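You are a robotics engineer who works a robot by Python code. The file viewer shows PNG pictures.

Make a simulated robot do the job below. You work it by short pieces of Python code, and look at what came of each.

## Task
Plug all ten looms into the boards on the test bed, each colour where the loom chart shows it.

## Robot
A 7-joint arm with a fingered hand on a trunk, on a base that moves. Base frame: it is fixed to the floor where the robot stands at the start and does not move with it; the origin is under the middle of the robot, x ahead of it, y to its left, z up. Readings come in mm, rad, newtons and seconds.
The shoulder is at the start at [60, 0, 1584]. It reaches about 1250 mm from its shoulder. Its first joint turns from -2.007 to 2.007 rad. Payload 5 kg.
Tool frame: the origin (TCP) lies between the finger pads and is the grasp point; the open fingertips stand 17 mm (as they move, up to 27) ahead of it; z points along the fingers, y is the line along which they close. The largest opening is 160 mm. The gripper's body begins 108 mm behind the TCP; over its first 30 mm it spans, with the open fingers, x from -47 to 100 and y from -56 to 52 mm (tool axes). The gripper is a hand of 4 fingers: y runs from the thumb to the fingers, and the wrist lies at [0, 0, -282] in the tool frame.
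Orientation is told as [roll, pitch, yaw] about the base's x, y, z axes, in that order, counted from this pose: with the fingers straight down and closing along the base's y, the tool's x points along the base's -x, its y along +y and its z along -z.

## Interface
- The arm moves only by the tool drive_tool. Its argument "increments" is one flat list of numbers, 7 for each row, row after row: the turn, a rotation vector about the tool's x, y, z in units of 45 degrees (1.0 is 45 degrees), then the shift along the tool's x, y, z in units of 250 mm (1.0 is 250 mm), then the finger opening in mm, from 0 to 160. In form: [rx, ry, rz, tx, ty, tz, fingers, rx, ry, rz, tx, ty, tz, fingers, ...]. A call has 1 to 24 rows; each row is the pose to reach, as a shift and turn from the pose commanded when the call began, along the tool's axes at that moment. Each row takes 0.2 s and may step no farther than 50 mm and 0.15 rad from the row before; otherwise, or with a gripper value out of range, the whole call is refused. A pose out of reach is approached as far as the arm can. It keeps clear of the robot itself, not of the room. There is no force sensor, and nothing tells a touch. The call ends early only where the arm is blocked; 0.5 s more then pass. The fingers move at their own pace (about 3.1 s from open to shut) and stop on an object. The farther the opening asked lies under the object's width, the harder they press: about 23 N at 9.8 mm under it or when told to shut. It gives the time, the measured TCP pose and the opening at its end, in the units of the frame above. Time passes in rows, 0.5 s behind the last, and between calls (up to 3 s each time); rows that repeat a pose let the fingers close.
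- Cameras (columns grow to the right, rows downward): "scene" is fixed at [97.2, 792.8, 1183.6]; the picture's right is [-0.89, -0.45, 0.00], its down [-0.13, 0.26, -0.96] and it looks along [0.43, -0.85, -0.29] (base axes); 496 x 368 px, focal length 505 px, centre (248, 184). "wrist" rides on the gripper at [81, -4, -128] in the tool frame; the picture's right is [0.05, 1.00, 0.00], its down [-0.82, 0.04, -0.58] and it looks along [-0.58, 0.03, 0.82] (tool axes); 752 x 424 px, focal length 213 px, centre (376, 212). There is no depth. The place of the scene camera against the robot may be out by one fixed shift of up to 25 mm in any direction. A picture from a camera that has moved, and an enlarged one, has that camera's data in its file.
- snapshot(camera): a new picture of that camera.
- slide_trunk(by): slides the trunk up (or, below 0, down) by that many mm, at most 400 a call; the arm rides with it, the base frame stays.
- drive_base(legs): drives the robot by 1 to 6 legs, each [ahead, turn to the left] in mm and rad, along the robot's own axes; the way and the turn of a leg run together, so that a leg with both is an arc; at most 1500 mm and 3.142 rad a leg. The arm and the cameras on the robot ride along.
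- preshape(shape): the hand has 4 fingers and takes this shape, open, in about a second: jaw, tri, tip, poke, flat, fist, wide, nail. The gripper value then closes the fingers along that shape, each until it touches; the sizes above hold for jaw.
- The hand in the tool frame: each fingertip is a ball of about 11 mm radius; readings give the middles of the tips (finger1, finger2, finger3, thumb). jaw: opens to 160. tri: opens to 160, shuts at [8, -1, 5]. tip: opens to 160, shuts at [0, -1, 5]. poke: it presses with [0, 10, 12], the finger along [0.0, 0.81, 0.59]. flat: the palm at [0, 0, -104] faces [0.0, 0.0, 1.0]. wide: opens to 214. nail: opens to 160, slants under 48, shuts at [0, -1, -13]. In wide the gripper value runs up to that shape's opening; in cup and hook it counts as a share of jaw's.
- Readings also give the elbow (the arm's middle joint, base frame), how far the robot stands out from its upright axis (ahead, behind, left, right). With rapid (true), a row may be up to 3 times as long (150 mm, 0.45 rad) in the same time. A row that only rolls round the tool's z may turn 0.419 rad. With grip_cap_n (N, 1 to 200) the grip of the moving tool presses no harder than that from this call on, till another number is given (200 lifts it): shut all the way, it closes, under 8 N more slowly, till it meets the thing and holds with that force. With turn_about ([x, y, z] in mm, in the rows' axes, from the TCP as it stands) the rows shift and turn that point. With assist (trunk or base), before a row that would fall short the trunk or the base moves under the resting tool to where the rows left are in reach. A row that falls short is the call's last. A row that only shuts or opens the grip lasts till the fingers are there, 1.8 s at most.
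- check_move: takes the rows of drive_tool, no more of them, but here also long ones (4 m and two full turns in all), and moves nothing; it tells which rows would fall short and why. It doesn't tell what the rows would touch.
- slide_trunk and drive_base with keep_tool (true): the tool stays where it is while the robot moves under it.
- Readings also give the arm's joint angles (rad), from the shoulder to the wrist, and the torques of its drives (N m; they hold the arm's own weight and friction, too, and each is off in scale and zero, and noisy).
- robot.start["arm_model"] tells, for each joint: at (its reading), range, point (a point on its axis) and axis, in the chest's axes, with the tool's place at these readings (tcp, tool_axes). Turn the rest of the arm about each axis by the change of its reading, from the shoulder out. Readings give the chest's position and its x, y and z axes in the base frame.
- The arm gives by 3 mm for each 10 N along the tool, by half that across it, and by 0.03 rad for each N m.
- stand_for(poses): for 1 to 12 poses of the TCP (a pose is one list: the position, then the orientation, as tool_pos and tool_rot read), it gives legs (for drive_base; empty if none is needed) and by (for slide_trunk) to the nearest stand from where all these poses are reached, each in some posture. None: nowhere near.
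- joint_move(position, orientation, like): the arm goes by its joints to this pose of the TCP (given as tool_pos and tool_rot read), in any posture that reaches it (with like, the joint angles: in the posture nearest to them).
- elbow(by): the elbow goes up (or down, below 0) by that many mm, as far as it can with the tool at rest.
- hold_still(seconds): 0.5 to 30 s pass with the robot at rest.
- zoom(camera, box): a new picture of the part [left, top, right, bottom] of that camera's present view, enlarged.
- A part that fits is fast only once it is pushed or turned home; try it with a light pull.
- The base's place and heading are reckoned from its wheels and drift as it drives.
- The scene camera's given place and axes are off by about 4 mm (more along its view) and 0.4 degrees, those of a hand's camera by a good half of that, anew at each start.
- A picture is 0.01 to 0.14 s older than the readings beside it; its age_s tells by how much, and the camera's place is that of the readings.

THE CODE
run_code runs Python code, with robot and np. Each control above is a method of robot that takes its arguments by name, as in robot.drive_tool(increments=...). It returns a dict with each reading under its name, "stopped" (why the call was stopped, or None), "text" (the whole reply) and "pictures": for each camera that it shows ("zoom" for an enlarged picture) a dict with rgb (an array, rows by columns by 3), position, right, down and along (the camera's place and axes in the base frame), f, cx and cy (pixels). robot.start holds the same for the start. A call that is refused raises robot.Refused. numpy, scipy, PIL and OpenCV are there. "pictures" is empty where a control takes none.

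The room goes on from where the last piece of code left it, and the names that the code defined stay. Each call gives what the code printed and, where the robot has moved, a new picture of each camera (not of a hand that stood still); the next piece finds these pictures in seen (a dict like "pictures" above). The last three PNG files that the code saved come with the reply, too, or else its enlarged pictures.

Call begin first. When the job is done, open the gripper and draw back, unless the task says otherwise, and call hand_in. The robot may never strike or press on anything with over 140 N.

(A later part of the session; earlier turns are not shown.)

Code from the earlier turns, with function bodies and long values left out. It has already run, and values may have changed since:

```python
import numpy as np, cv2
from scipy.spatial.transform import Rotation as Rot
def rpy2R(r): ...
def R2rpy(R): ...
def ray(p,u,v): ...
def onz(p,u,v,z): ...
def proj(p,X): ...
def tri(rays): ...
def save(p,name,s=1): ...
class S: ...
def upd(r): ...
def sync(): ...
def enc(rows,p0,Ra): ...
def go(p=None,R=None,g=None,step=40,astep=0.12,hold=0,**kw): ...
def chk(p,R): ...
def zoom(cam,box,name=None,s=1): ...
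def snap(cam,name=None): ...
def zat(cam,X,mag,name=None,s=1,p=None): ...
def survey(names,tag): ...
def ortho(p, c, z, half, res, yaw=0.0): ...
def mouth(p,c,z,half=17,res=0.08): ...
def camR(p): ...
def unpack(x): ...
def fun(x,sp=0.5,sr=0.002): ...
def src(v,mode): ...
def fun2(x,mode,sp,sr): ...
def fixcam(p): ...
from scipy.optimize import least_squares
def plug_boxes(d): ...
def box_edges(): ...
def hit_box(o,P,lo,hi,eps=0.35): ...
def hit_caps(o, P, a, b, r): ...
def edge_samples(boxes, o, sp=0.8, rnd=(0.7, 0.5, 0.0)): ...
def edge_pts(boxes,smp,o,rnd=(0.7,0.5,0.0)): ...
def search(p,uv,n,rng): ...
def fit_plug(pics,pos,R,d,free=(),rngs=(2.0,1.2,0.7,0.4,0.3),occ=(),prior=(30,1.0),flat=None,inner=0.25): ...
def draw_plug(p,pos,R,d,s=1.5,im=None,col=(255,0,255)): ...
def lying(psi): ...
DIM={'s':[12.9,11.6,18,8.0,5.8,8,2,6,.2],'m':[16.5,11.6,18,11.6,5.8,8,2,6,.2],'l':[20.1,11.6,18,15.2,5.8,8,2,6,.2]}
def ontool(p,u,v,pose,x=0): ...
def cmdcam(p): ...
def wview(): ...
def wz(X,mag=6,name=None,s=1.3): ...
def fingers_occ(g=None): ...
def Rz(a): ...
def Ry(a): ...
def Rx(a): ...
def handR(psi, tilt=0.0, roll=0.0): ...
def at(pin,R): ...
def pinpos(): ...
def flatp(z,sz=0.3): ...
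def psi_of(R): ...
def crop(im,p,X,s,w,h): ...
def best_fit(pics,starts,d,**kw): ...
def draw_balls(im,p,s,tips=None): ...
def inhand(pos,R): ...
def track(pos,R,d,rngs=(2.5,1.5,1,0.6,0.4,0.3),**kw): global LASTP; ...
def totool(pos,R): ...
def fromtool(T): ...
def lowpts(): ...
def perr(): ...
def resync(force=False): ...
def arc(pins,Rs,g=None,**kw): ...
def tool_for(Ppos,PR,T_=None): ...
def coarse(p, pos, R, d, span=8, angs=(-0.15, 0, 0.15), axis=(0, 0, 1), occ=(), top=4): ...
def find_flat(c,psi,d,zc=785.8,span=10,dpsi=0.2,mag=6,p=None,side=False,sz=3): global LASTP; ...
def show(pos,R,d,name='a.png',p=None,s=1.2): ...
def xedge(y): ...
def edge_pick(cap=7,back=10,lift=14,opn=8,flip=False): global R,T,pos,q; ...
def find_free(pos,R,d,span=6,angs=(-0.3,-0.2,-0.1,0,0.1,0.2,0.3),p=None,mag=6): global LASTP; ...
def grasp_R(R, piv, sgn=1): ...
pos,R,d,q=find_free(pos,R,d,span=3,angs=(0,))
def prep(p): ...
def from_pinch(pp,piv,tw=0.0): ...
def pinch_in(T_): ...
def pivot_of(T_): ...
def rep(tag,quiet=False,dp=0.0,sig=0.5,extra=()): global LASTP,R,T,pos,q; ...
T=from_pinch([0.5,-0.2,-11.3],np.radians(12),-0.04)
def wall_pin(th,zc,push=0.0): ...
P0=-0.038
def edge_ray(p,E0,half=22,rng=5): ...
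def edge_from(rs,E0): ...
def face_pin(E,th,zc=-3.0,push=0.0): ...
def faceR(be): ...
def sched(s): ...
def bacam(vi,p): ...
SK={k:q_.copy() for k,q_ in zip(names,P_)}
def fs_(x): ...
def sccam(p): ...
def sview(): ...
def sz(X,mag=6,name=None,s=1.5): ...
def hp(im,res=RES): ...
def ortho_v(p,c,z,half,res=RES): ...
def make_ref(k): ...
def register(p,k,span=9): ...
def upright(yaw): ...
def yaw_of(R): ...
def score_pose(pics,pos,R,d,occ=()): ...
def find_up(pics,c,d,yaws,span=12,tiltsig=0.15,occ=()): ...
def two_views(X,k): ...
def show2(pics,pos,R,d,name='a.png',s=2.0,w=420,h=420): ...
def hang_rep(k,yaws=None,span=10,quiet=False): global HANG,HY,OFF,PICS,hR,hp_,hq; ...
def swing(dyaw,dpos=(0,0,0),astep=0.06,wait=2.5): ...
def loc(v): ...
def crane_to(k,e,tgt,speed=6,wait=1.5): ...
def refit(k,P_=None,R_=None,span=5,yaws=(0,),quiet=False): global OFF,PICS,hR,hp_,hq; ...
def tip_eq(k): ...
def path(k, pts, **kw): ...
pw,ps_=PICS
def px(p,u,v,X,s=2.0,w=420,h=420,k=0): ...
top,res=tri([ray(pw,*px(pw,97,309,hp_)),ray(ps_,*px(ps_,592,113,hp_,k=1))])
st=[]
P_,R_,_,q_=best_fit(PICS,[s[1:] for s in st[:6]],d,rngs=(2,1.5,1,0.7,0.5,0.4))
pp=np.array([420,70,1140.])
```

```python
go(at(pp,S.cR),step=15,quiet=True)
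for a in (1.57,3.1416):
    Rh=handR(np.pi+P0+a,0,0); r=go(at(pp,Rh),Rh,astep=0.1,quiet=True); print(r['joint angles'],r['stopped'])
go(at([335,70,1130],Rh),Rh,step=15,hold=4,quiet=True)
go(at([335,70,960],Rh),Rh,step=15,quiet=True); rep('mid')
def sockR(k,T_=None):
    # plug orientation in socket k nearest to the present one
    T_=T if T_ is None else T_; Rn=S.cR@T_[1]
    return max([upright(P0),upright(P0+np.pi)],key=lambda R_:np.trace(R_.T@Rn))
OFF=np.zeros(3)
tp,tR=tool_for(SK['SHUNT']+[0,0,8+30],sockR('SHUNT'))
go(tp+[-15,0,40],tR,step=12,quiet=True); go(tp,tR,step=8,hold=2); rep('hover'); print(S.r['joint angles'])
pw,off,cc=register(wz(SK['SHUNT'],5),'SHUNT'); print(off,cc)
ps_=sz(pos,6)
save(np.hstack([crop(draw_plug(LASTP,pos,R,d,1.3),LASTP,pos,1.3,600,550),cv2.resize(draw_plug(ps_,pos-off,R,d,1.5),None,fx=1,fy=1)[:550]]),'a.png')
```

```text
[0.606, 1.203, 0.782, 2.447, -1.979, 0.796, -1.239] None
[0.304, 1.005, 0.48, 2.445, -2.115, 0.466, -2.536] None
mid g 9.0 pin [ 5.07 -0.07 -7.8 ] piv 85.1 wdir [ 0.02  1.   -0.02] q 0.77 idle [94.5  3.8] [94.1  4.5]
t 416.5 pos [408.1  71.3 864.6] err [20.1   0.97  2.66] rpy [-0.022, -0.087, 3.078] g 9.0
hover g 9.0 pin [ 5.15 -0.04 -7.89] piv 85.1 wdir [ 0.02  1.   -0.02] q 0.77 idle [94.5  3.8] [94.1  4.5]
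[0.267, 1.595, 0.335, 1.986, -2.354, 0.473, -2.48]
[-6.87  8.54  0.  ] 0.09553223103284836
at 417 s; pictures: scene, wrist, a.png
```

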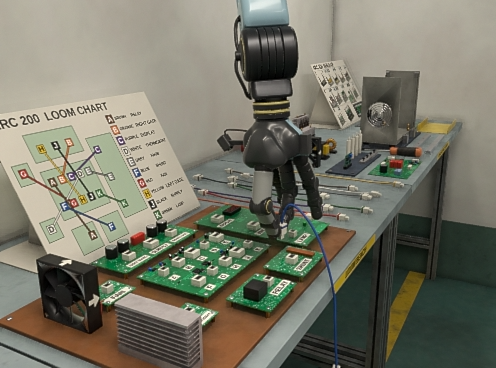

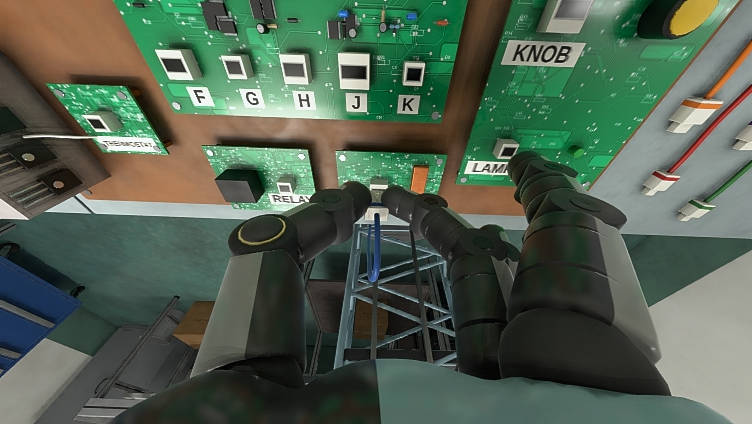

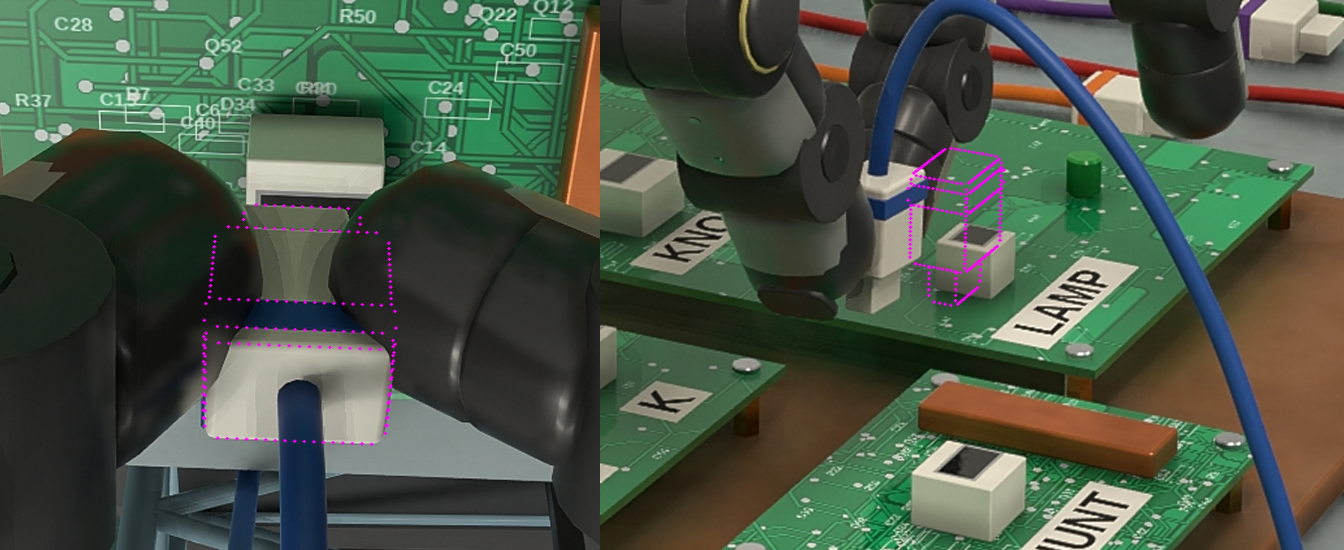

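```python
open('/workdir/runs/start0/h13.py','w').write('''
def run_rows(rows,quiet=False,contact=False,**kw):
    i=0
    while i<len(rows):
        ch=rows[i:i+24]; k=len(ch)
        for j,(p,R_,g) in enumerate(ch):
            if np.linalg.norm(Rot.from_matrix(S.cR.T@R_).as_rotvec())>2.5: k=max(1,j);break
        ch=ch[:k]
        r=upd(robot.drive_tool(increments=enc(ch,S.cp,S.cR),**kw)); S.cg=ch[-1][2]
        head=r['text'].split('time:')[0].strip()
        if head: print('ROBOT:',head[:400])
        if r['stopped']:
            print('STOPPED:',r['stopped'],S.pos); sync(); raise RuntimeError('stopped')
        S.cp=ch[-1][0].copy();S.cR=ch[-1][1].copy(); i+=k
        e,a=perr()
        if not contact and (np.linalg.norm(e)>7 or np.linalg.norm(a)>0.04):
            print('OFF COURSE',e,a,r['text'][:300]); raise RuntimeError('off course')
    if not quiet: print('t',r['time'],'pos',S.pos,'err',S.pos-S.cp,'g',S.g)
    return r
def held(k,quiet=False,tag='',sig=0.6,reg=True,occ2=()):
    # pose of the held plug against socket k, from both cameras
    global T,hp_,hR,hq,PICS,OFF
    P0_,R0_=fromtool(T); pw=wz((P0_+SK[k]+OFF)/2 if np.linalg.norm(P0_-SK[k])<45 else P0_,5.5)
    if reg:
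        pw2=dict(pw); pw2['position']=pw['position']-OFF
        q_,off,cc=register(pw2,k,6)
        if cc>0.3: OFF=OFF+off
        else: print('weak registration',round(cc,2))
    pw['position']=pw['position']-OFF; ps_=sz(P0_-OFF,6); PICS=[pw,ps_]
    occ=[(a-OFF,b-OFF,r) for a,b,r in hand_occ()]+list(occ2); pp=pinpos()-OFF; pi0=pinch_in(T)
    zs=SK[k][2]
    res=[]
    ray_=P0_-OFF-pw['position']; ray_/=np.linalg.norm(ray_)
    for sh,rg in [(0,(0.8,0.5,0.35,0.3)),(0,(1.6,1,0.6,0.4,0.3)),(2,(1.2,0.8,0.5,0.3)),(-2,(1.2,0.8,0.5,0.3)),(4,(1.2,0.8,0.5,0.3)),(-4,(1.2,0.8,0.5,0.3))]:
        res.append(fit_plug(PICS,P0_-OFF+sh*ray_,R0_,d,rngs=rg,occ=occ,prior=(5,0.1),zmin=zs))
        if res[-1][3]>0.72 and len(res)>=2: break
    hp_,hR,d_,hq=max(res,key=lambda r:r[3])
    if hq>0.4:
        dz=(hp_+OFF-P0_)@ray_      # depth along the hand camera's ray goes into the frame offset, not into the grip
        OFF=OFF-0.7*dz*ray_; T=totool(hp_+OFF,hR)
    e=Rz(-P0)@(hp_+8*hR[:,2]-SK[k]); Rw=max([upright(P0),upright(P0+np.pi)],key=lambda R_:np.trace(R_.T@hR))
    ea=Rot.from_matrix(hR@Rw.T).as_rotvec()
    if not quiet: print(tag,'tip',e,'ang',np.degrees(ea).round(1),'q %.2f'%hq,'pin',pinch_in(T),'piv %.0f'%np.degrees(pivot_of(T)),'OFF',OFF,'g',S.g)
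    return e,ea
def hand_occ():
    out=fingers_occ(max(S.g,d[0]-4) if False else None); f=np.array(S.r['fingertips'])
    for i,sx in ((0,30),(2,-30)): out.append((S.cp+S.cR@f[i],S.cp+S.cR@np.array([sx,38,-104]),13))
    out.append((S.cp+S.cR@np.array([0,-57,-51]),S.cp+S.cR@np.array([0,-37,-104]),16)); out.append((S.cp+S.cR@np.array([0,51,-50]),S.cp+S.cR@np.array([0,35,-104]),13))
    return out
def align(k,e,ea,z,gain=1.0,step=4,**kw):
    # move so that the held plug's tip is at height z over the middle of socket k, upright
    tip=hp_+8*hR[:,2]+OFF; Q=Rot.from_rotvec(-ea*gain).as_matrix()
    new=tip+loc([-e[0],-e[1],z-e[2]])
    return go(new+Q@(S.cp-tip),Q@S.cR,step=step,astep=0.04,quiet=True,**kw)
''')
s=open('/workdir/runs/start0/h4.py').read()
s=s.replace("flat=None,inner=0.25):","flat=None,inner=0.25,zmin=None):").replace("            for a,b,r in occ: vis&=~hit_caps(p['position'],Pw,a,b,r)\n","            for a,b,r in occ: vis&=~hit_caps(p['position'],Pw,a,b,r)\n            if zmin is not None: vis&=Pw[:,2]>zmin+0.3\n")
open('/workdir/runs/start0/h4.py','w').write(s); exec(s)
for f_ in ('h9','h13'): exec(open('/workdir/runs/start0/%s.py'%f_).read())
resync()
tp,tR=tool_for(SK['SHUNT']+[0,0,8+14],sockR('SHUNT')); go(tp,tR,step=6,hold=1); rep('hover')
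e,ea=held('SHUNT'); e,ea=held('SHUNT'); show2(PICS,hp_,hR,d,w=500,h=500)
```

```text
resync [20.1   0.97  2.66] [-0.6   2.01 -7.65]
t 418.1 pos [388.3  70.  845.1] err [ 0.21 -0.33 -0.93] g 9.0
hover g 9.0 pin [ 5.19  0.21 -7.94] piv 85.1 wdir [-0.02  1.    0.03] q 0.84 idle [94.5  3.8] [94.1  4.5]
 tip [ 0.76  1.2  10.71] ang [ 3.9 -0.8 -2.7] q 0.74 pin [ 5.93  0.02 -8.91] piv 84 OFF [-1.3   0.34  2.25] g 9.0
 tip [ 0.92  0.85 10.45] ang [ 3.6 -0.5 -3.3] q 0.80 pin [ 6.   -0.27 -8.96] piv 85 OFF [-1.63  0.39  2.46] g 9.0
at 418 s; pictures: scene, wrist, a.png
```

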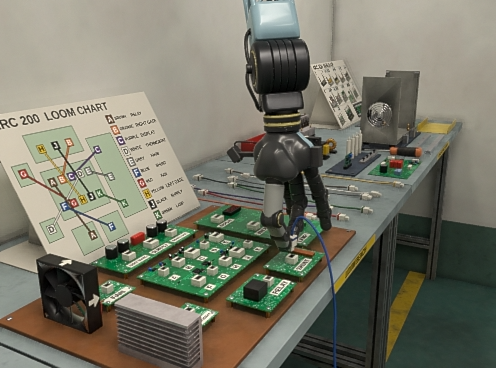

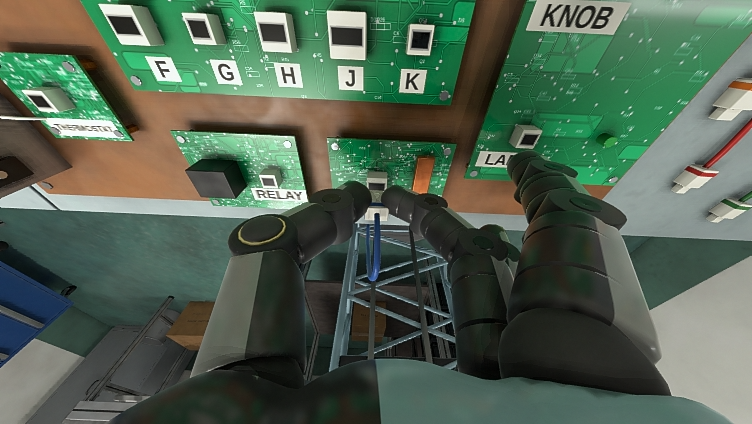

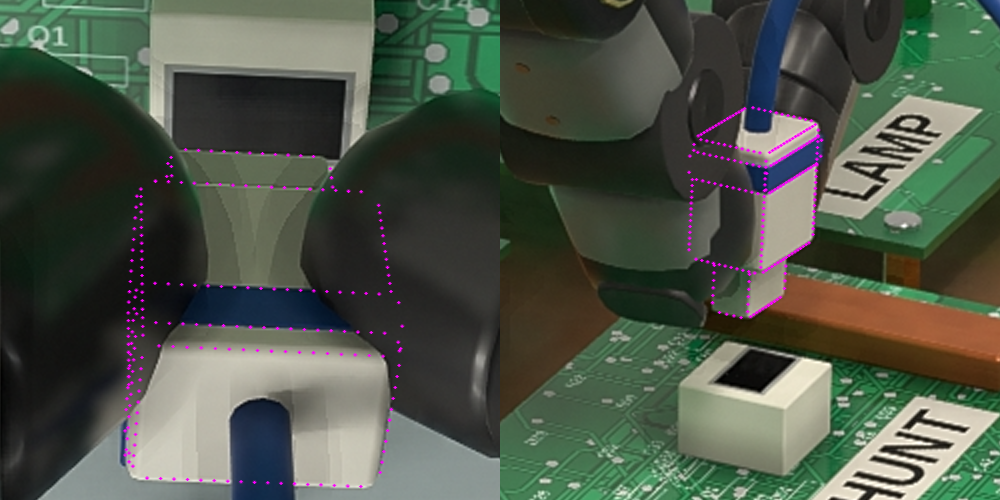

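```python
align('SHUNT',e,ea,6); e,ea=held('SHUNT',tag='z6')
align('SHUNT',e,ea,4); e,ea=held('SHUNT',tag='z4'); print(S.r['joint torques'])
align('SHUNT',e,ea*0,2.0); 
for k in range(4):
    e,ea=held('SHUNT',tag='step%d'%k); print('    ',perr()[0],S.r['joint torques'])
    if k<3: go(S.cp-[0,0,2],step=2,quiet=True,contact=True)
show2(PICS,hp_,hR,d,w=500,h=500)
```

```text
z6 tip [0.63 0.18 6.09] ang [-0.2 -0.1  0.6] q 0.82 pin [ 5.99  0.13 -8.95] piv 85 OFF [-2.22  0.52  2.38] g 9.0
z4 tip [-0.26 -0.9   4.91] ang [-0.5  0.2 -0.4] q 0.77 pin [ 5.76 -0.45 -8.66] piv 85 OFF [-1.77  0.73  1.78] g 9.0
[0.51, -35.58, 6.95, 6.77, -0.48, -0.47, 0.7]
step0 tip [0.11 0.27 1.22] ang [-1.  -0.1 -0.8] q 0.73 pin [ 5.97 -0.42 -8.87] piv 85 OFF [-2.04  0.37  2.33] g 9.0
     [ 1.06 -1.65 -0.45] [0.66, -35.95, 7.39, 6.37, -0.43, -0.26, 0.73]
step1 tip [-0.03  0.85 -0.55] ang [-0.4  0.8 -0.5] q 0.79 pin [ 5.96 -0.25 -8.82] piv 86 OFF [-2.17  0.11  2.24] g 9.0
     [ 1.16 -1.05  0.15] [0.14, -35.5, 6.52, 6.08, -0.38, -0.47, 0.72]
step2 tip [-0.09  0.73 -1.29] ang [ 0.9  0.4 -4.7] q 0.69 pin [ 6.67 -0.57 -8.  ] piv 85 OFF [-2.69  0.81  1.76] g 10.3
     [ 1.76 -0.75 -0.15] [-0.46, -33.73, 7.07, 6.29, -0.41, -0.82, 0.74]
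step3 tip [ 0.24 -0.07 -1.69] ang [ 1.7  0.4 -5.1] q 0.73 pin [ 6.27 -0.99 -7.48] piv 85 OFF [-2.61  1.4   0.66] g 10.4
     [ 2.06 -1.25  2.25] [0.23, -32.09, 6.31, 7.21, -0.24, -0.8, 0.79]
at 423 s; pictures: scene, wrist, a.png
```

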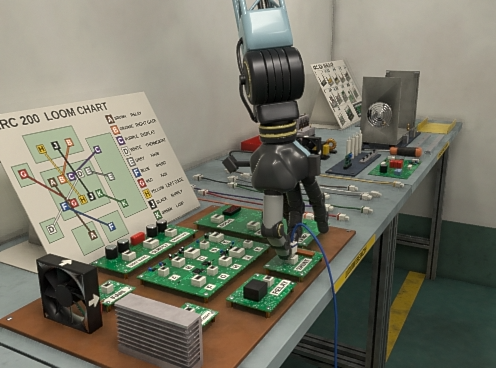

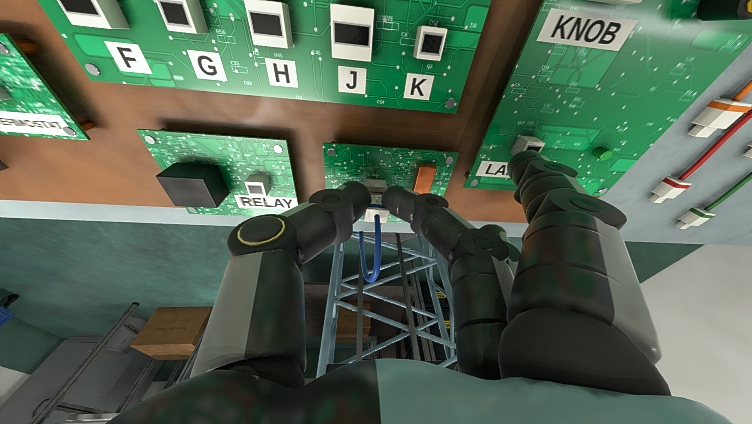

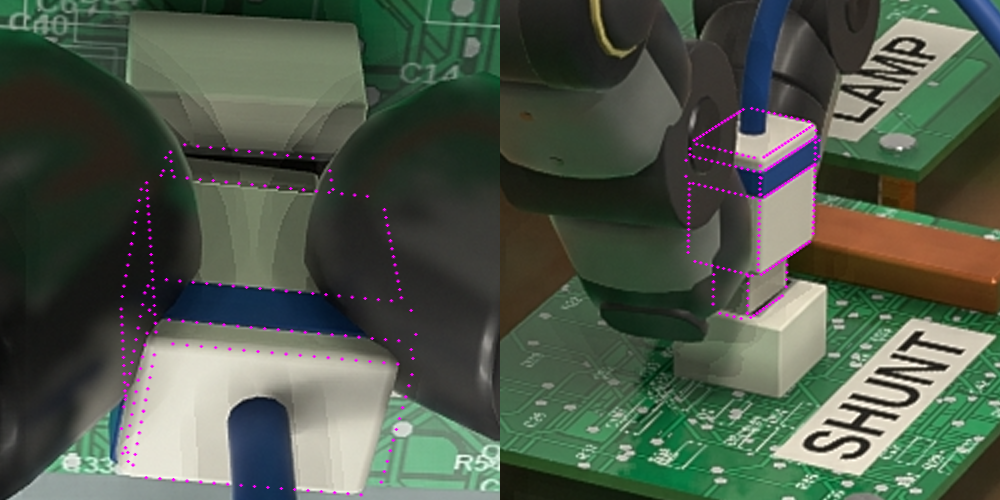

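```python
go(S.cp+[0,0,1.5],g=0,hold=3,grip_cap_n=22,quiet=True,contact=True); e,ea=held('SHUNT',tag='grip')
for k in range(4):
    tip=hp_+8*hR[:,2]+OFF; Q=Rot.from_rotvec(-ea*0.7).as_matrix()
    go(tip+Q@(S.cp-tip)-[0,0,2.5],Q@S.cR,step=2.5,quiet=True,contact=True)
    e,ea=held('SHUNT',tag='push%d'%k); print('    ',perr()[0],S.r['joint torques'])
    if e[2]<-7 or pinch_in(T)[2]>-4.5 or hq<0.4: break
show2(PICS,hp_,hR,d,w=500,h=500)
```

```text
grip tip [ 2.98 -2.7   2.32] ang [-7.   2.2  5.9] q 0.32 pin [ 6.27 -0.99 -7.48] piv 85 OFF [-3.02  0.3   0.66] g 0.8
push0 tip [ 2.15  3.5  -0.79] ang [  9.2  -7.2 -10.3] q 0.33 pin [ 6.27 -0.99 -7.48] piv 85 OFF [-1.37  0.13  0.66] g 0.0
     [ 0.83 -0.58 -0.11] [-0.53, -34.9, 7.32, 6.93, -0.5, -0.52, 0.73]
at 426 s; pictures: scene, wrist, a.png
```

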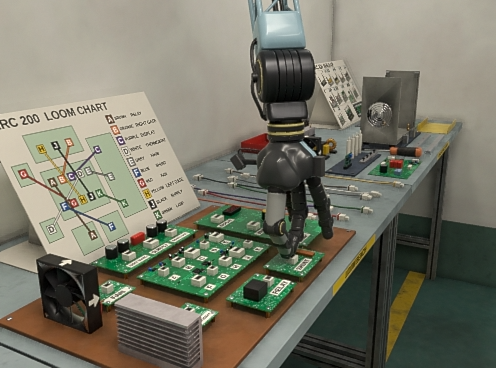

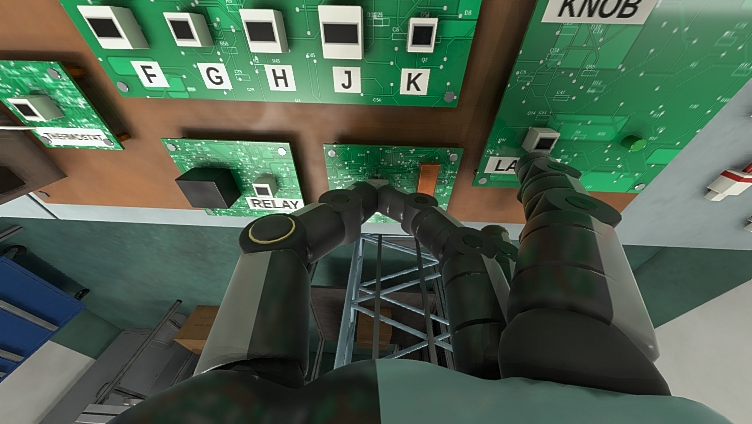

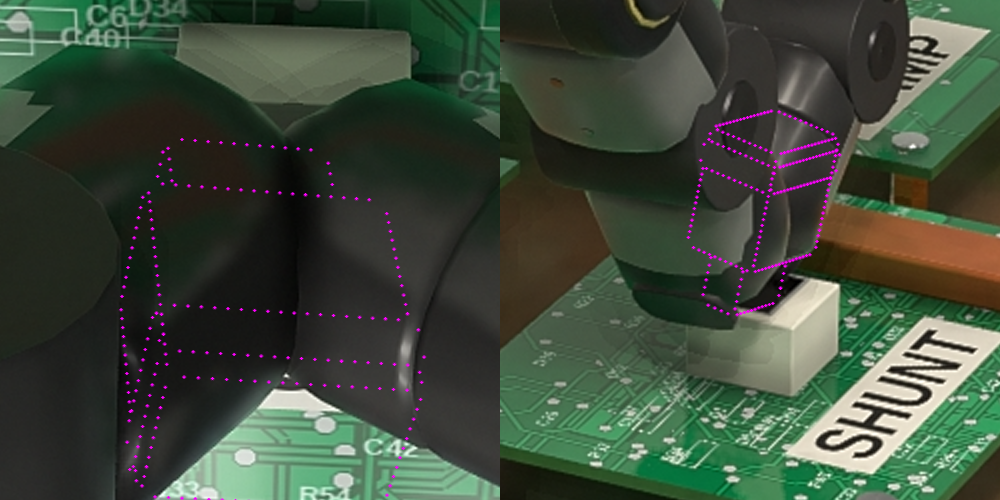

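```python
go(S.cp+[0,0,90],g=60,step=15,quiet=True,grip_cap_n=8); resync()
Rh=handR(P0,0.35,0)
print(chk(at([330,70,950],Rh),Rh))
go(at([330,70,950],Rh),Rh,step=15,astep=0.08,hold=3)
zoom('wrist',[200,100,550,424],'a.png',1.5)
```

```text
resync [ 0.93 -3.68  1.59] [ 1.12 -1.94  5.24]
would fall short: row 1 (row 1: joint 5 at its end (1 is at the shoulder); short by 13.0 mm and 0.087 rad; another posture of the arm reaches the last pose; with assist the robot looks for a place from which the rows are in reach)
fingertips at the last pose, as now bent (base frame): [[346.0, -54.0, 977.0], [328.0, 31.0, 947.0], [289.0, -52.0, 956.0], [330.0, 115.0, 949.0]]
OFF COURSE [11.31  1.23 -7.1 ] [ 0.01  0.08 -0.  ] time: 429.3
tool_pos: [339.6, 71.3, 947.6]
tool_rot: [-0.01, 0.266, 3.096]
grip_width: 60.9
shape: tip
fingertips: [[29.9, 125.3, -15.5], [0.0, 40.3, 5.7], [-30.8, 125.0, -14.9], [-0.2, -43.0, 3.5]]
joint angles: [0.611, 1.78, 0.456, 2.347, -2.859, 1.232, -2.41]
joint torques: [0.12, -28.79, 7.97, 1
Traceback (most recent call last):
  File "code77", line 5, in <module>
    go(at([330,70,950],Rh),Rh,step=15,astep=0.08,hold=3)
    ~~^^^^^^^^^^^^^^^^^^^^^^^^^^^^^^^^^^^^^^^^^^^^^^^^^^
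RuntimeError: off course
at 429 s; pictures: scene, wrist
```

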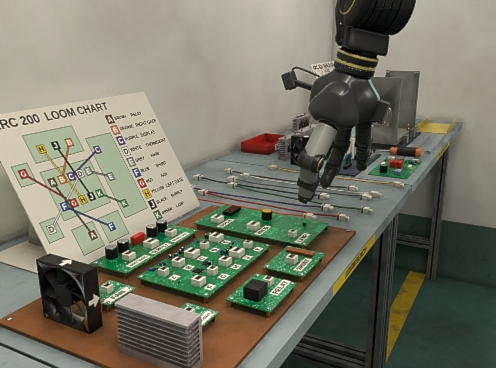

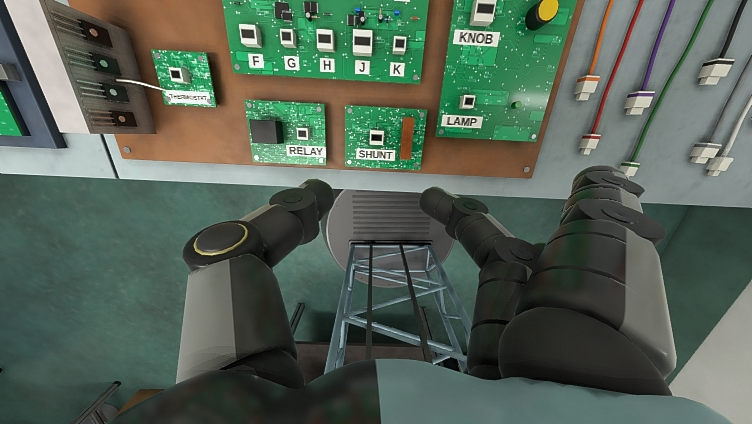

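```python
resync(True)
Rh=handR(P0,0,0); go(at([420,0,1000],Rh),Rh,step=25,quiet=True)
for ps,pp in [(-1.0,[420,-200,1000]),(-2.0,[350,-380,1000]),(-np.pi,[240,-450,950])]:
    Rh=handR(ps,0,0); r=go(at(pp,Rh),Rh,step=25,astep=0.12,quiet=True); print(r['joint angles'])
go(at([200,-450,780],Rh),Rh,step=25,hold=2)
```

```text
resync [11.31  1.23 -7.1 ] [13.03 83.53 -4.56]
[1.014, 1.339, 0.459, 2.169, -2.18, 0.555, -2.354]
[1.382, 1.318, 0.466, 2.03, -1.915, 0.478, -2.011]
[1.696, 1.454, 0.496, 1.932, -1.967, 0.534, -1.18]
t 440.0 pos [ 197.7 -451.4  784.3] err [-2.3 -1.4 -0.7] g 61.0
at 440 s; pictures: scene, wrist
```

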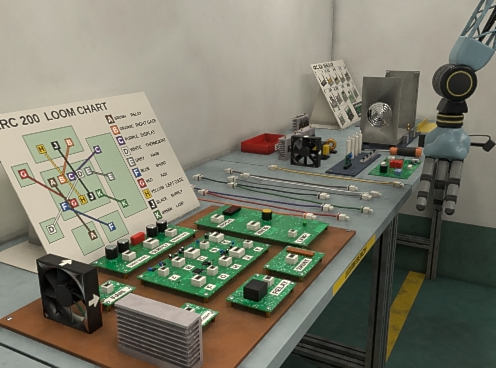

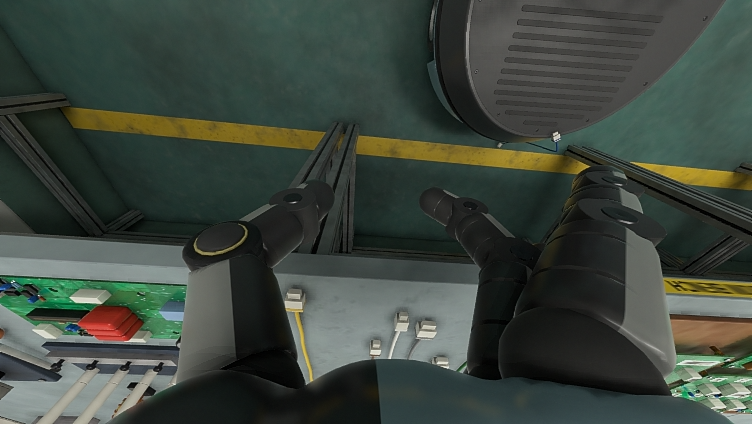

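```python
LA=cmdcam(zoom('wrist',[470,100,600,173],'a.png',1.5))
print(S.r['text'])
```

```text
time: 440.0
tool_pos: [197.7, -451.4, 784.3]
tool_rot: [0.006, -0.001, 0.003]
grip_width: 61.0
shape: tip
fingertips: [[29.9, 125.3, -15.5], [0.0, 40.3, 5.7], [-30.8, 125.0, -14.9], [-0.2, -43.0, 3.5]]
joint angles: [1.695, 1.752, 0.391, 1.611, -2.089, 0.445, -1.206]
joint torques: [0.86, -37.69, 8.25, 3.16, -0.5, -0.43, 0.68]
elbow: [15.4, -480.8, 1490.5]
joints allow a turn about the tool's z of: [0.349, -2.967]
trunk travel left (down, up): [-974.0, 16.0]
robot x, y, heading: [0.2, 0.7, -0.003]
stands out: [310.0, 310.0, 350.0, 563.0]
chest position: [0.4, -0.9, 1619.4]
chest axes: [[1.0, 0.0, -0.0001], [0.0, 1.0, 0.0002], [0.0001, -0.0002, 1.0]]
at 440 s; pictures: a.png
```

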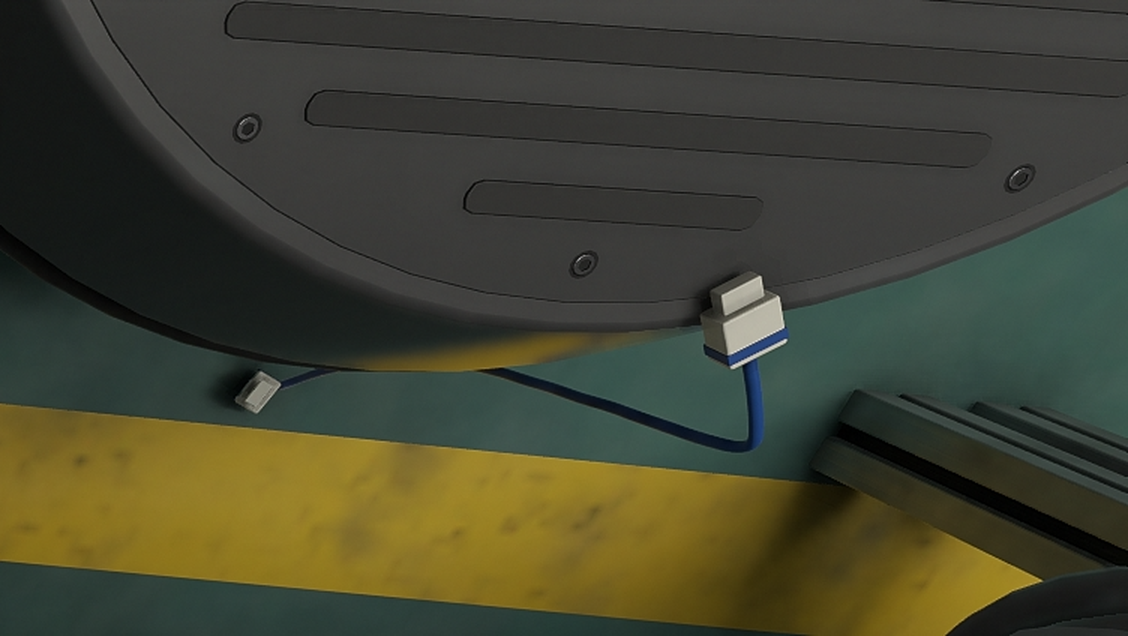

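```python
Rh=handR(np.pi,0,0); go(at([200,-520,1000],Rh),Rh,step=25,quiet=True)
for ps in (-2.1,-1.05,0):
    Rh=handR(ps,0,0); t=chk(at([150,-560,1000],Rh),Rh); 
    if not t.startswith('every'): print(t); break
    r=go(at([150,-560,1000],Rh),Rh,astep=0.12,quiet=True); print(r['joint angles'])
pw=cmdcam(snap('wrist'))
im,X=ortho(pw,[-500,-200],0,(1000,1000),2.0); im=im.copy()
for x in range(-1400,500,200):
    cv2.putText(im,str(x),(5,int((500-x)/2)),0,0.5,(255,0,255),1); cv2.line(im,(45,int((500-x)/2)),(1000,int((500-x)/2)),(255,0,255),1)
for y in range(-1000,801,200): cv2.putText(im,str(y),(int((800-y)/2),15),0,0.5,(255,0,255),1)
save(im,'a.png')
```

```text
[1.766, 1.311, 0.401, 1.819, -1.484, 0.386, -2.791]
would fall short: row 1 (row 1: joint 7 at its end (1 is at the shoulder); short by 0.0 mm and 0.803 rad; another posture of the arm reaches the last pose; with assist the robot looks for a place from which the rows are in reach)
fingertips at the last pose, as now bent (base frame): [[55.0, -648.0, 1019.0], [113.0, -580.0, 998.0], [25.0, -596.0, 1019.0], [186.0, -538.0, 1000.0]]
at 445 s; pictures: scene, wrist, a.png
```

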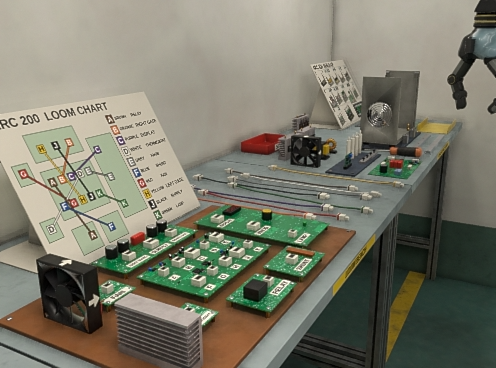

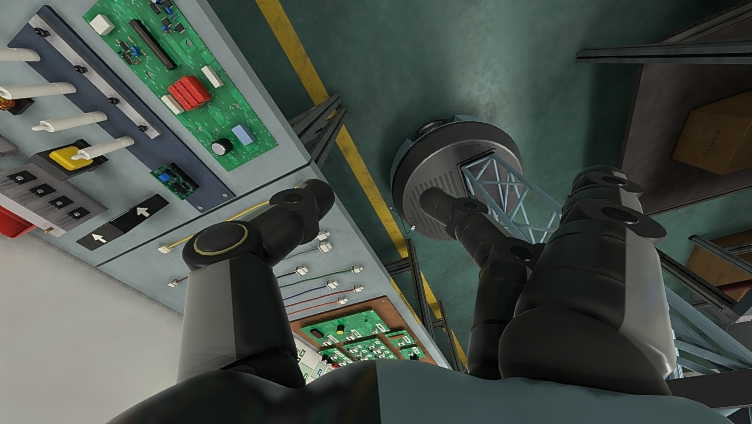

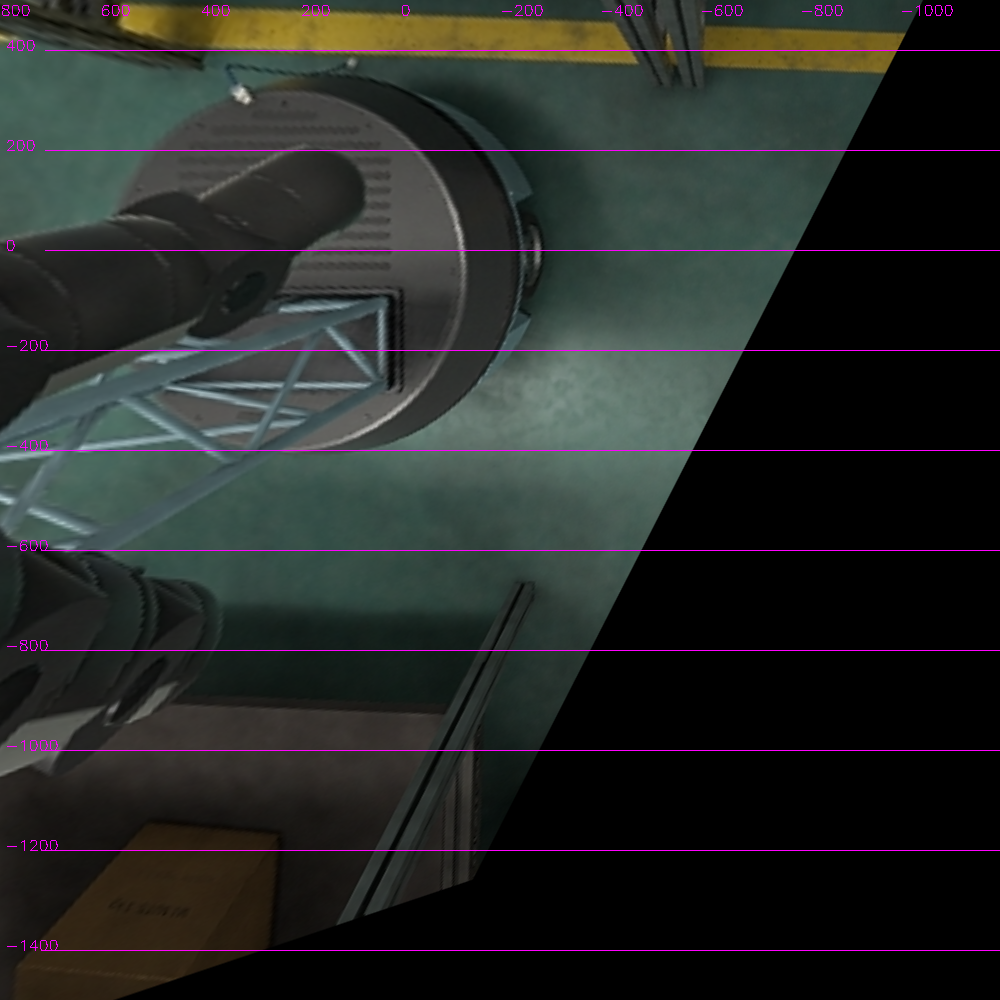

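```python
r=upd(robot.drive_base(legs=[[-250,0]])); print(r['text']); resync(True)
```

```text
time: 446.6
tool_pos: [-104.9, -560.9, 1003.9]
tool_rot: [-0.003, -0.001, 1.038]
grip_width: 61.0
shape: tip
fingertips: [[29.9, 125.3, -15.5], [0.0, 40.3, 5.7], [-30.8, 125.0, -14.9], [-0.2, -43.0, 3.5]]
joint angles: [1.765, 1.311, 0.4, 1.819, -1.485, 0.384, -2.786]
joint torques: [1.32, -42.88, 7.07, -0.46, -0.5, -0.17, 0.74]
elbow: [-274.1, -486.6, 1712.0]
trunk travel left (down, up): [-976.0, 14.0]
robot x, y, heading: [-255.6, 2.2, 0.002]
stands out: [310.0, 310.0, 350.0, 659.0]
chest position: [-255.0, -1.2, 1621.6]
chest axes: [[1.0, 0.0008, -0.0008], [-0.0008, 1.0, 0.0003], [0.0008, -0.0003, 1.0]]
resync [-254.9   -0.9   -1.1] [-0.66 -3.09 -3.59]
at 447 s; pictures: scene, wrist
```

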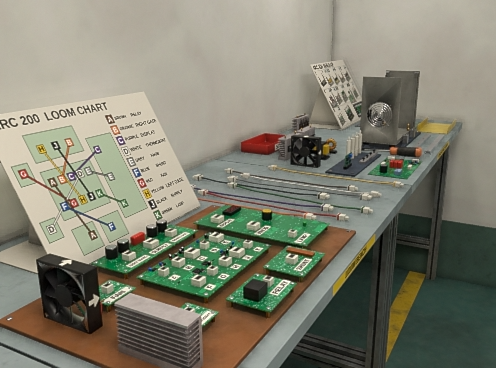

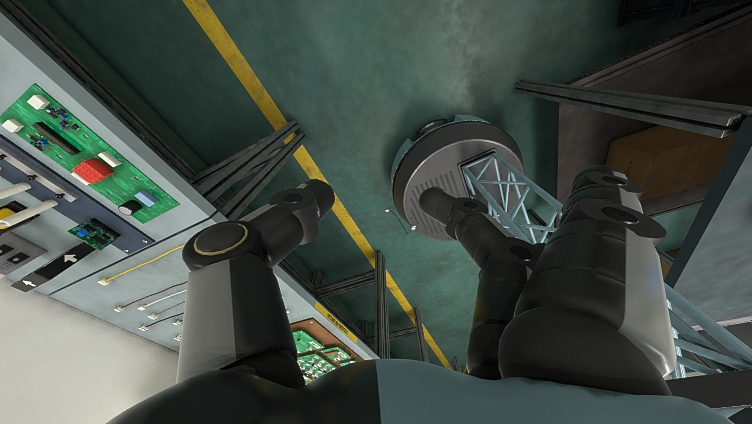

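```python
LB=cmdcam(zoom('wrist',[345,185,470,256]))
for ps,pp in [(-np.pi,[60,-420,950]),(-np.pi-1.0,[130,-250,880])]:
    Rh=handR(ps,0,0); t=chk(at(pp,Rh),Rh); assert t.startswith('every'),t
    r=go(at(pp,Rh),Rh,step=25,astep=0.12,quiet=True); print(r['joint angles'])
Rh=handR(-np.pi-1.57,0,0); go(at([150,-100,820],Rh),Rh,step=20,hold=2); print(S.r['joint angles'],S.r['elbow'])
LC=wz([70,60,200],4)
save(np.vstack([LB['rgb'],LC['rgb']]),'a.png',1.3)
```

```text
[1.56, 1.487, 0.534, 1.904, -1.941, 0.581, -1.072]
[1.62, 1.916, 0.764, 1.934, -2.272, 1.035, 0.098]
t 456.0 pos [ 150.6 -100.2  823.8] err [ 0.6 -0.2 -1.2] g 61.0
[1.025, 1.843, 0.515, 1.887, -2.395, 0.775, 1.381] [68.9, -392.2, 1453.9]
at 456 s; pictures: scene, wrist, a.png
```

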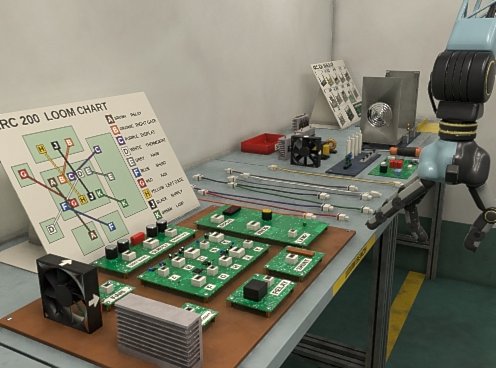

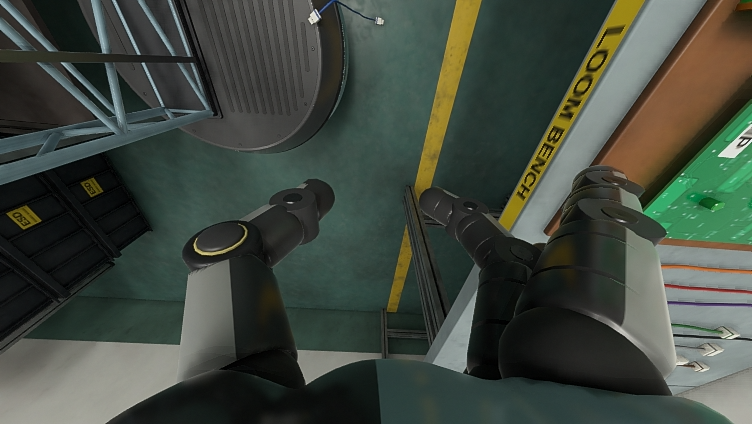

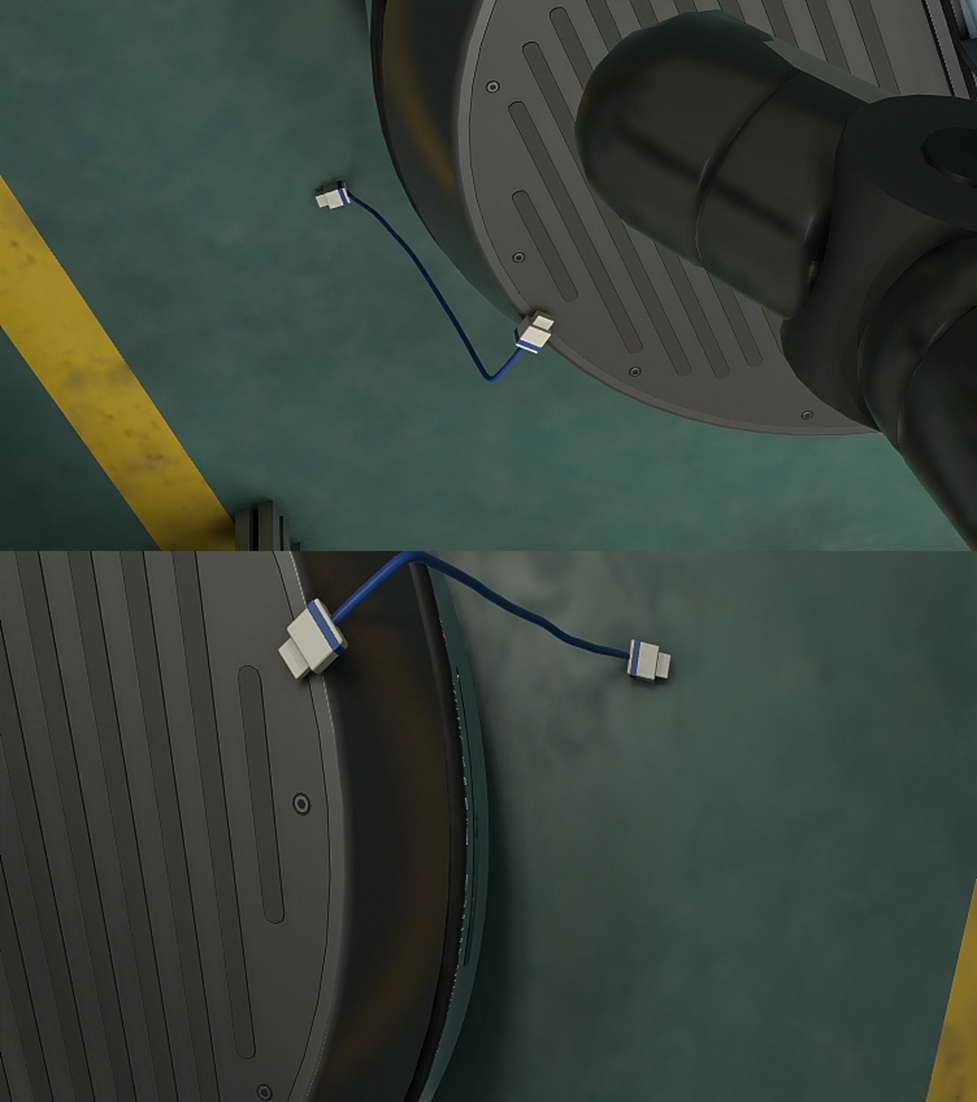

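```python
def uvs(u,v,second=False): return u/1.3,(v-(551 if second else 0))/1.3
Xr,res=tri([ray(LB,*uvs(535,336)),ray(LC,*uvs(316,637,True))]); print(Xr,res)
Xf,res=tri([ray(LB,*uvs(334,197)),ray(LC,*uvs(646,660,True))]); print(Xf,res)
print(tri([ray(LB,*uvs(490,379)),ray(LC,*uvs(414,555,True))]))
d=DIM['m']
n_=onz(LC,*uvs(292,662,True),Xr[2])-onz(LC,*uvs(330,622,True),Xr[2]); psr=np.arctan2(n_[1],n_[0]); print(np.degrees(psr))
for nm,X,ps in [('rim',Xr,psr),('floor',Xf+[0,0,3],0.0),('floor flip',Xf+[0,0,3],np.pi)]:
    Rh=handR(ps,0,0); print(nm,robot.stand_for(poses=[list(at(X,Rh))+list(R2rpy(Rh))]))
```

```text
[  6.14  55.9  309.93] [1.05756404958529, 1.0575640495853462]
[150.68  90.93  14.39] [0.315371077679314, 0.3153710776792735]
(array([ 48.07,  85.31, 299.83]), [1.008797007446517, 1.0087970074464925])
-142.02591034814867
rim {'stopped': None, 'text': 'legs: [[-75.0, 0.0]]\nby: -400.0', 'legs': [[-75.0, 0.0]], 'by': -400.0, 'pictures': {}}
floor {'stopped': None, 'text': 'legs: []\nby: -700.0', 'legs': [], 'by': -700.0, 'pictures': {}}
floor flip {'stopped': None, 'text': 'legs: []\nby: -700.0', 'legs': [], 'by': -700.0, 'pictures': {}}
at 456 s; pictures: scene, wrist
```

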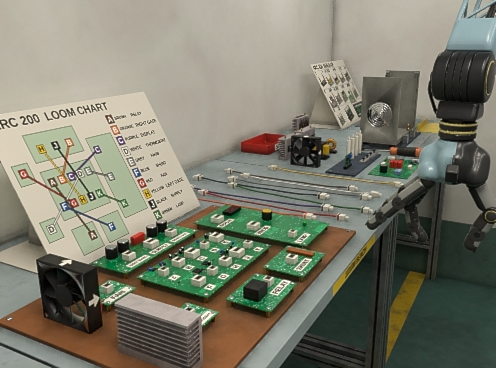

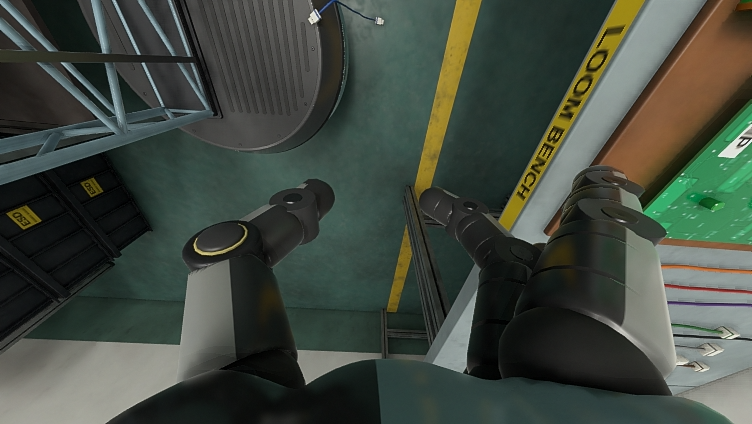

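```python
Rh=handR(np.pi/2-0.8,0,0); go(at([140,0,850],Rh),Rh,step=20,quiet=True)
Rh=handR(0,0,0); print(chk(at([145,90,850],Rh),Rh))
r=go(at([145,90,850],Rh),Rh,step=20); print(r['text'])
```

```text
would fall short: row 1 (row 1: the arm would meet the robot's body; short by 42.0 mm and 0.367 rad; another posture of the arm reaches the last pose; with assist the robot looks for a place from which the rows are in reach)
fingertips at the last pose, as now bent (base frame): [[174.0, -34.0, 870.0], [144.0, 50.0, 849.0], [114.0, -34.0, 870.0], [144.0, 134.0, 851.0]]
OFF COURSE [ -4.3 -40.9   1. ] [0.   0.   0.36] time: 460.1
tool_pos: [140.7, 49.1, 856.0]
tool_rot: [-0.002, -0.001, -2.783]
grip_width: 61.0
shape: tip
fingertips: [[29.9, 125.3, -15.5], [0.0, 40.3, 5.7], [-30.8, 125.0, -14.9], [-0.2, -43.0, 3.5]]
joint angles: [0.689, 1.841, 0.55, 1.99, -2.423, 0.874, 2.99]
joint torques: [-0.03, -31.53, 10.69
Traceback (most recent call last):
  File "code84", line 4, in <module>
    r=go(at([145,90,850],Rh),Rh,step=20); print(r['text'])
RuntimeError: off course
at 460 s; pictures: scene, wrist
```

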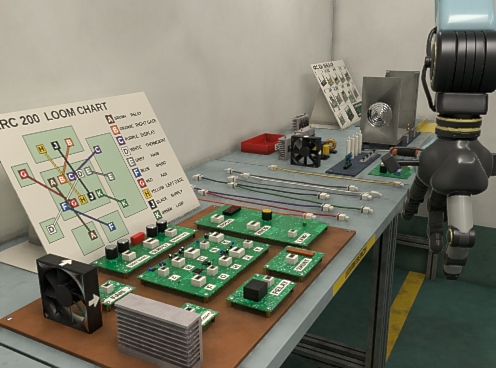

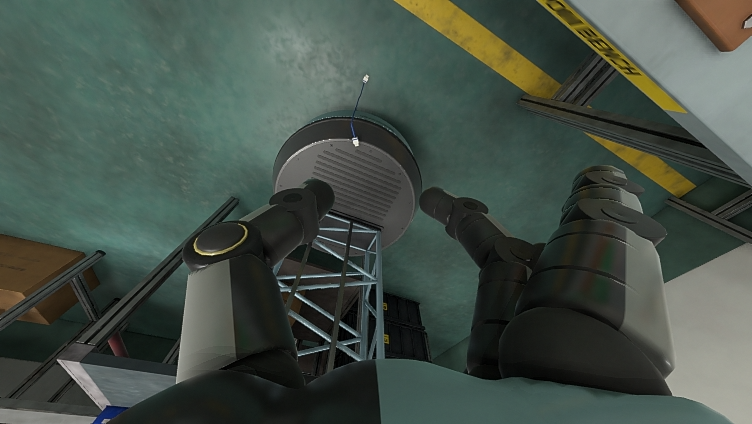

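```python
open('/workdir/runs/start0/h14.py','w').write('''
AM=robot.start['arm_model']; AP=np.array(AM['point']);AA=np.array(AM['axis']);AQ=np.array(AM['at']);AR=np.array(AM['range'])
def fk(qq,chest=None):
    chest=np.array(S.r['chest position']) if chest is None else np.array(chest)
    Rr=np.eye(3);t=np.zeros(3);pts=[]
    for i in range(7):
        pts.append(Rr@AP[i]+t+chest)
        Q=Rot.from_rotvec(AA[i]/np.linalg.norm(AA[i])*(qq[i]-AQ[i])).as_matrix(); t=Rr@(AP[i]-Q@AP[i])+t; Rr=Rr@Q
    return Rr@np.array(AM['tcp'])+t+chest,Rr@np.array(AM['tool_axes']).T,np.array(pts)
def ik(p,R_,q0,chest=None,w=(0,0,1,0,0.3,0,0.3)):
    def f(qq):
        a,b,_=fk(qq,chest); return np.r_[(a-p)/2,Rot.from_matrix(b@R_.T).as_rotvec()/0.005,(qq-q0)*np.array(w)]
    s=least_squares(f,np.clip(q0,AR[:,0]+.02,AR[:,1]-.02),bounds=(AR[:,0]+.01,AR[:,1]-.01)); return s.x,np.abs(s.fun[:6]).max()
def jmove(p,R_,like):
    r=upd(robot.joint_move(position=[float(x) for x in p],orientation=[float(x) for x in R2rpy(R_)],like=[float(x) for x in like]))
    print('joint move',r['stopped'],S.pos-p,r['joint angles']); S.cp=np.array(p,float);S.cR=R_.copy(); resync(); return r
''')
exec(open('/workdir/runs/start0/h14.py').read())
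resync(True); a,b,pts=fk(np.array(S.r['joint angles'])); print(a-S.pos,pts[3],S.r['elbow'])
go(at([200,0,1180],S.cR),step=30)
Rh=handR(0,0,0); p=at([220,0,1180],Rh)
for s5,s7 in [(0,0.8),(0,-0.8),(1.5,1.5),(-1.5,-1.5)]: print(ik(p,Rh,np.array([0.1,0.9,0,2.0,s5,-0.2,s7])))
for ch in (900,800):
    qq,er=ik(at([147,91,13],Rh),Rh,np.array([0,1.5,0,1.5,0,-0.2,0.8]),[-255,0,ch]); print(ch,qq,er,fk(qq,[-255,0,ch])[2][3])
```

```text
resync [ -4.3 -40.9   1. ] [  1.8    1.35 358.59]
[-0.21 -0.2  -0.59] [ 182.4  -281.88 1457.93] [183.1, -279.3, 1459.4]
t 463.1 pos [ 198.6    0.8 1186.8] err [-1.41  0.81  1.8 ] g 61.0
(array([ 0.03,  0.83,  0.03,  2.37,  0.37, -0.06,  1.19]), np.float64(0.0001765778494358902))
(array([ 0.12,  0.84,  0.12,  2.37,  1.02, -0.11,  0.52]), np.float64(0.0016932826190088235))
(array([ 0.06,  0.83,  0.07,  2.37,  0.72, -0.07,  0.84]), np.float64(0.0007845535228233941))
(array([ 0.06,  0.83,  0.06,  2.37, -2.42,  0.07, -2.3 ]), np.float64(0.0008222683479810429))
900 [-0.09  1.81  0.12  1.71  0.31 -0.39  1.34] 0.000259609469537736 [278.02  46.78 741.4 ]
800 [-0.09  1.62  0.12  1.95  0.29 -0.44  1.39] 0.00027993303694984206 [299.32  50.18 734.85]
at 463 s; pictures: scene, wrist
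```

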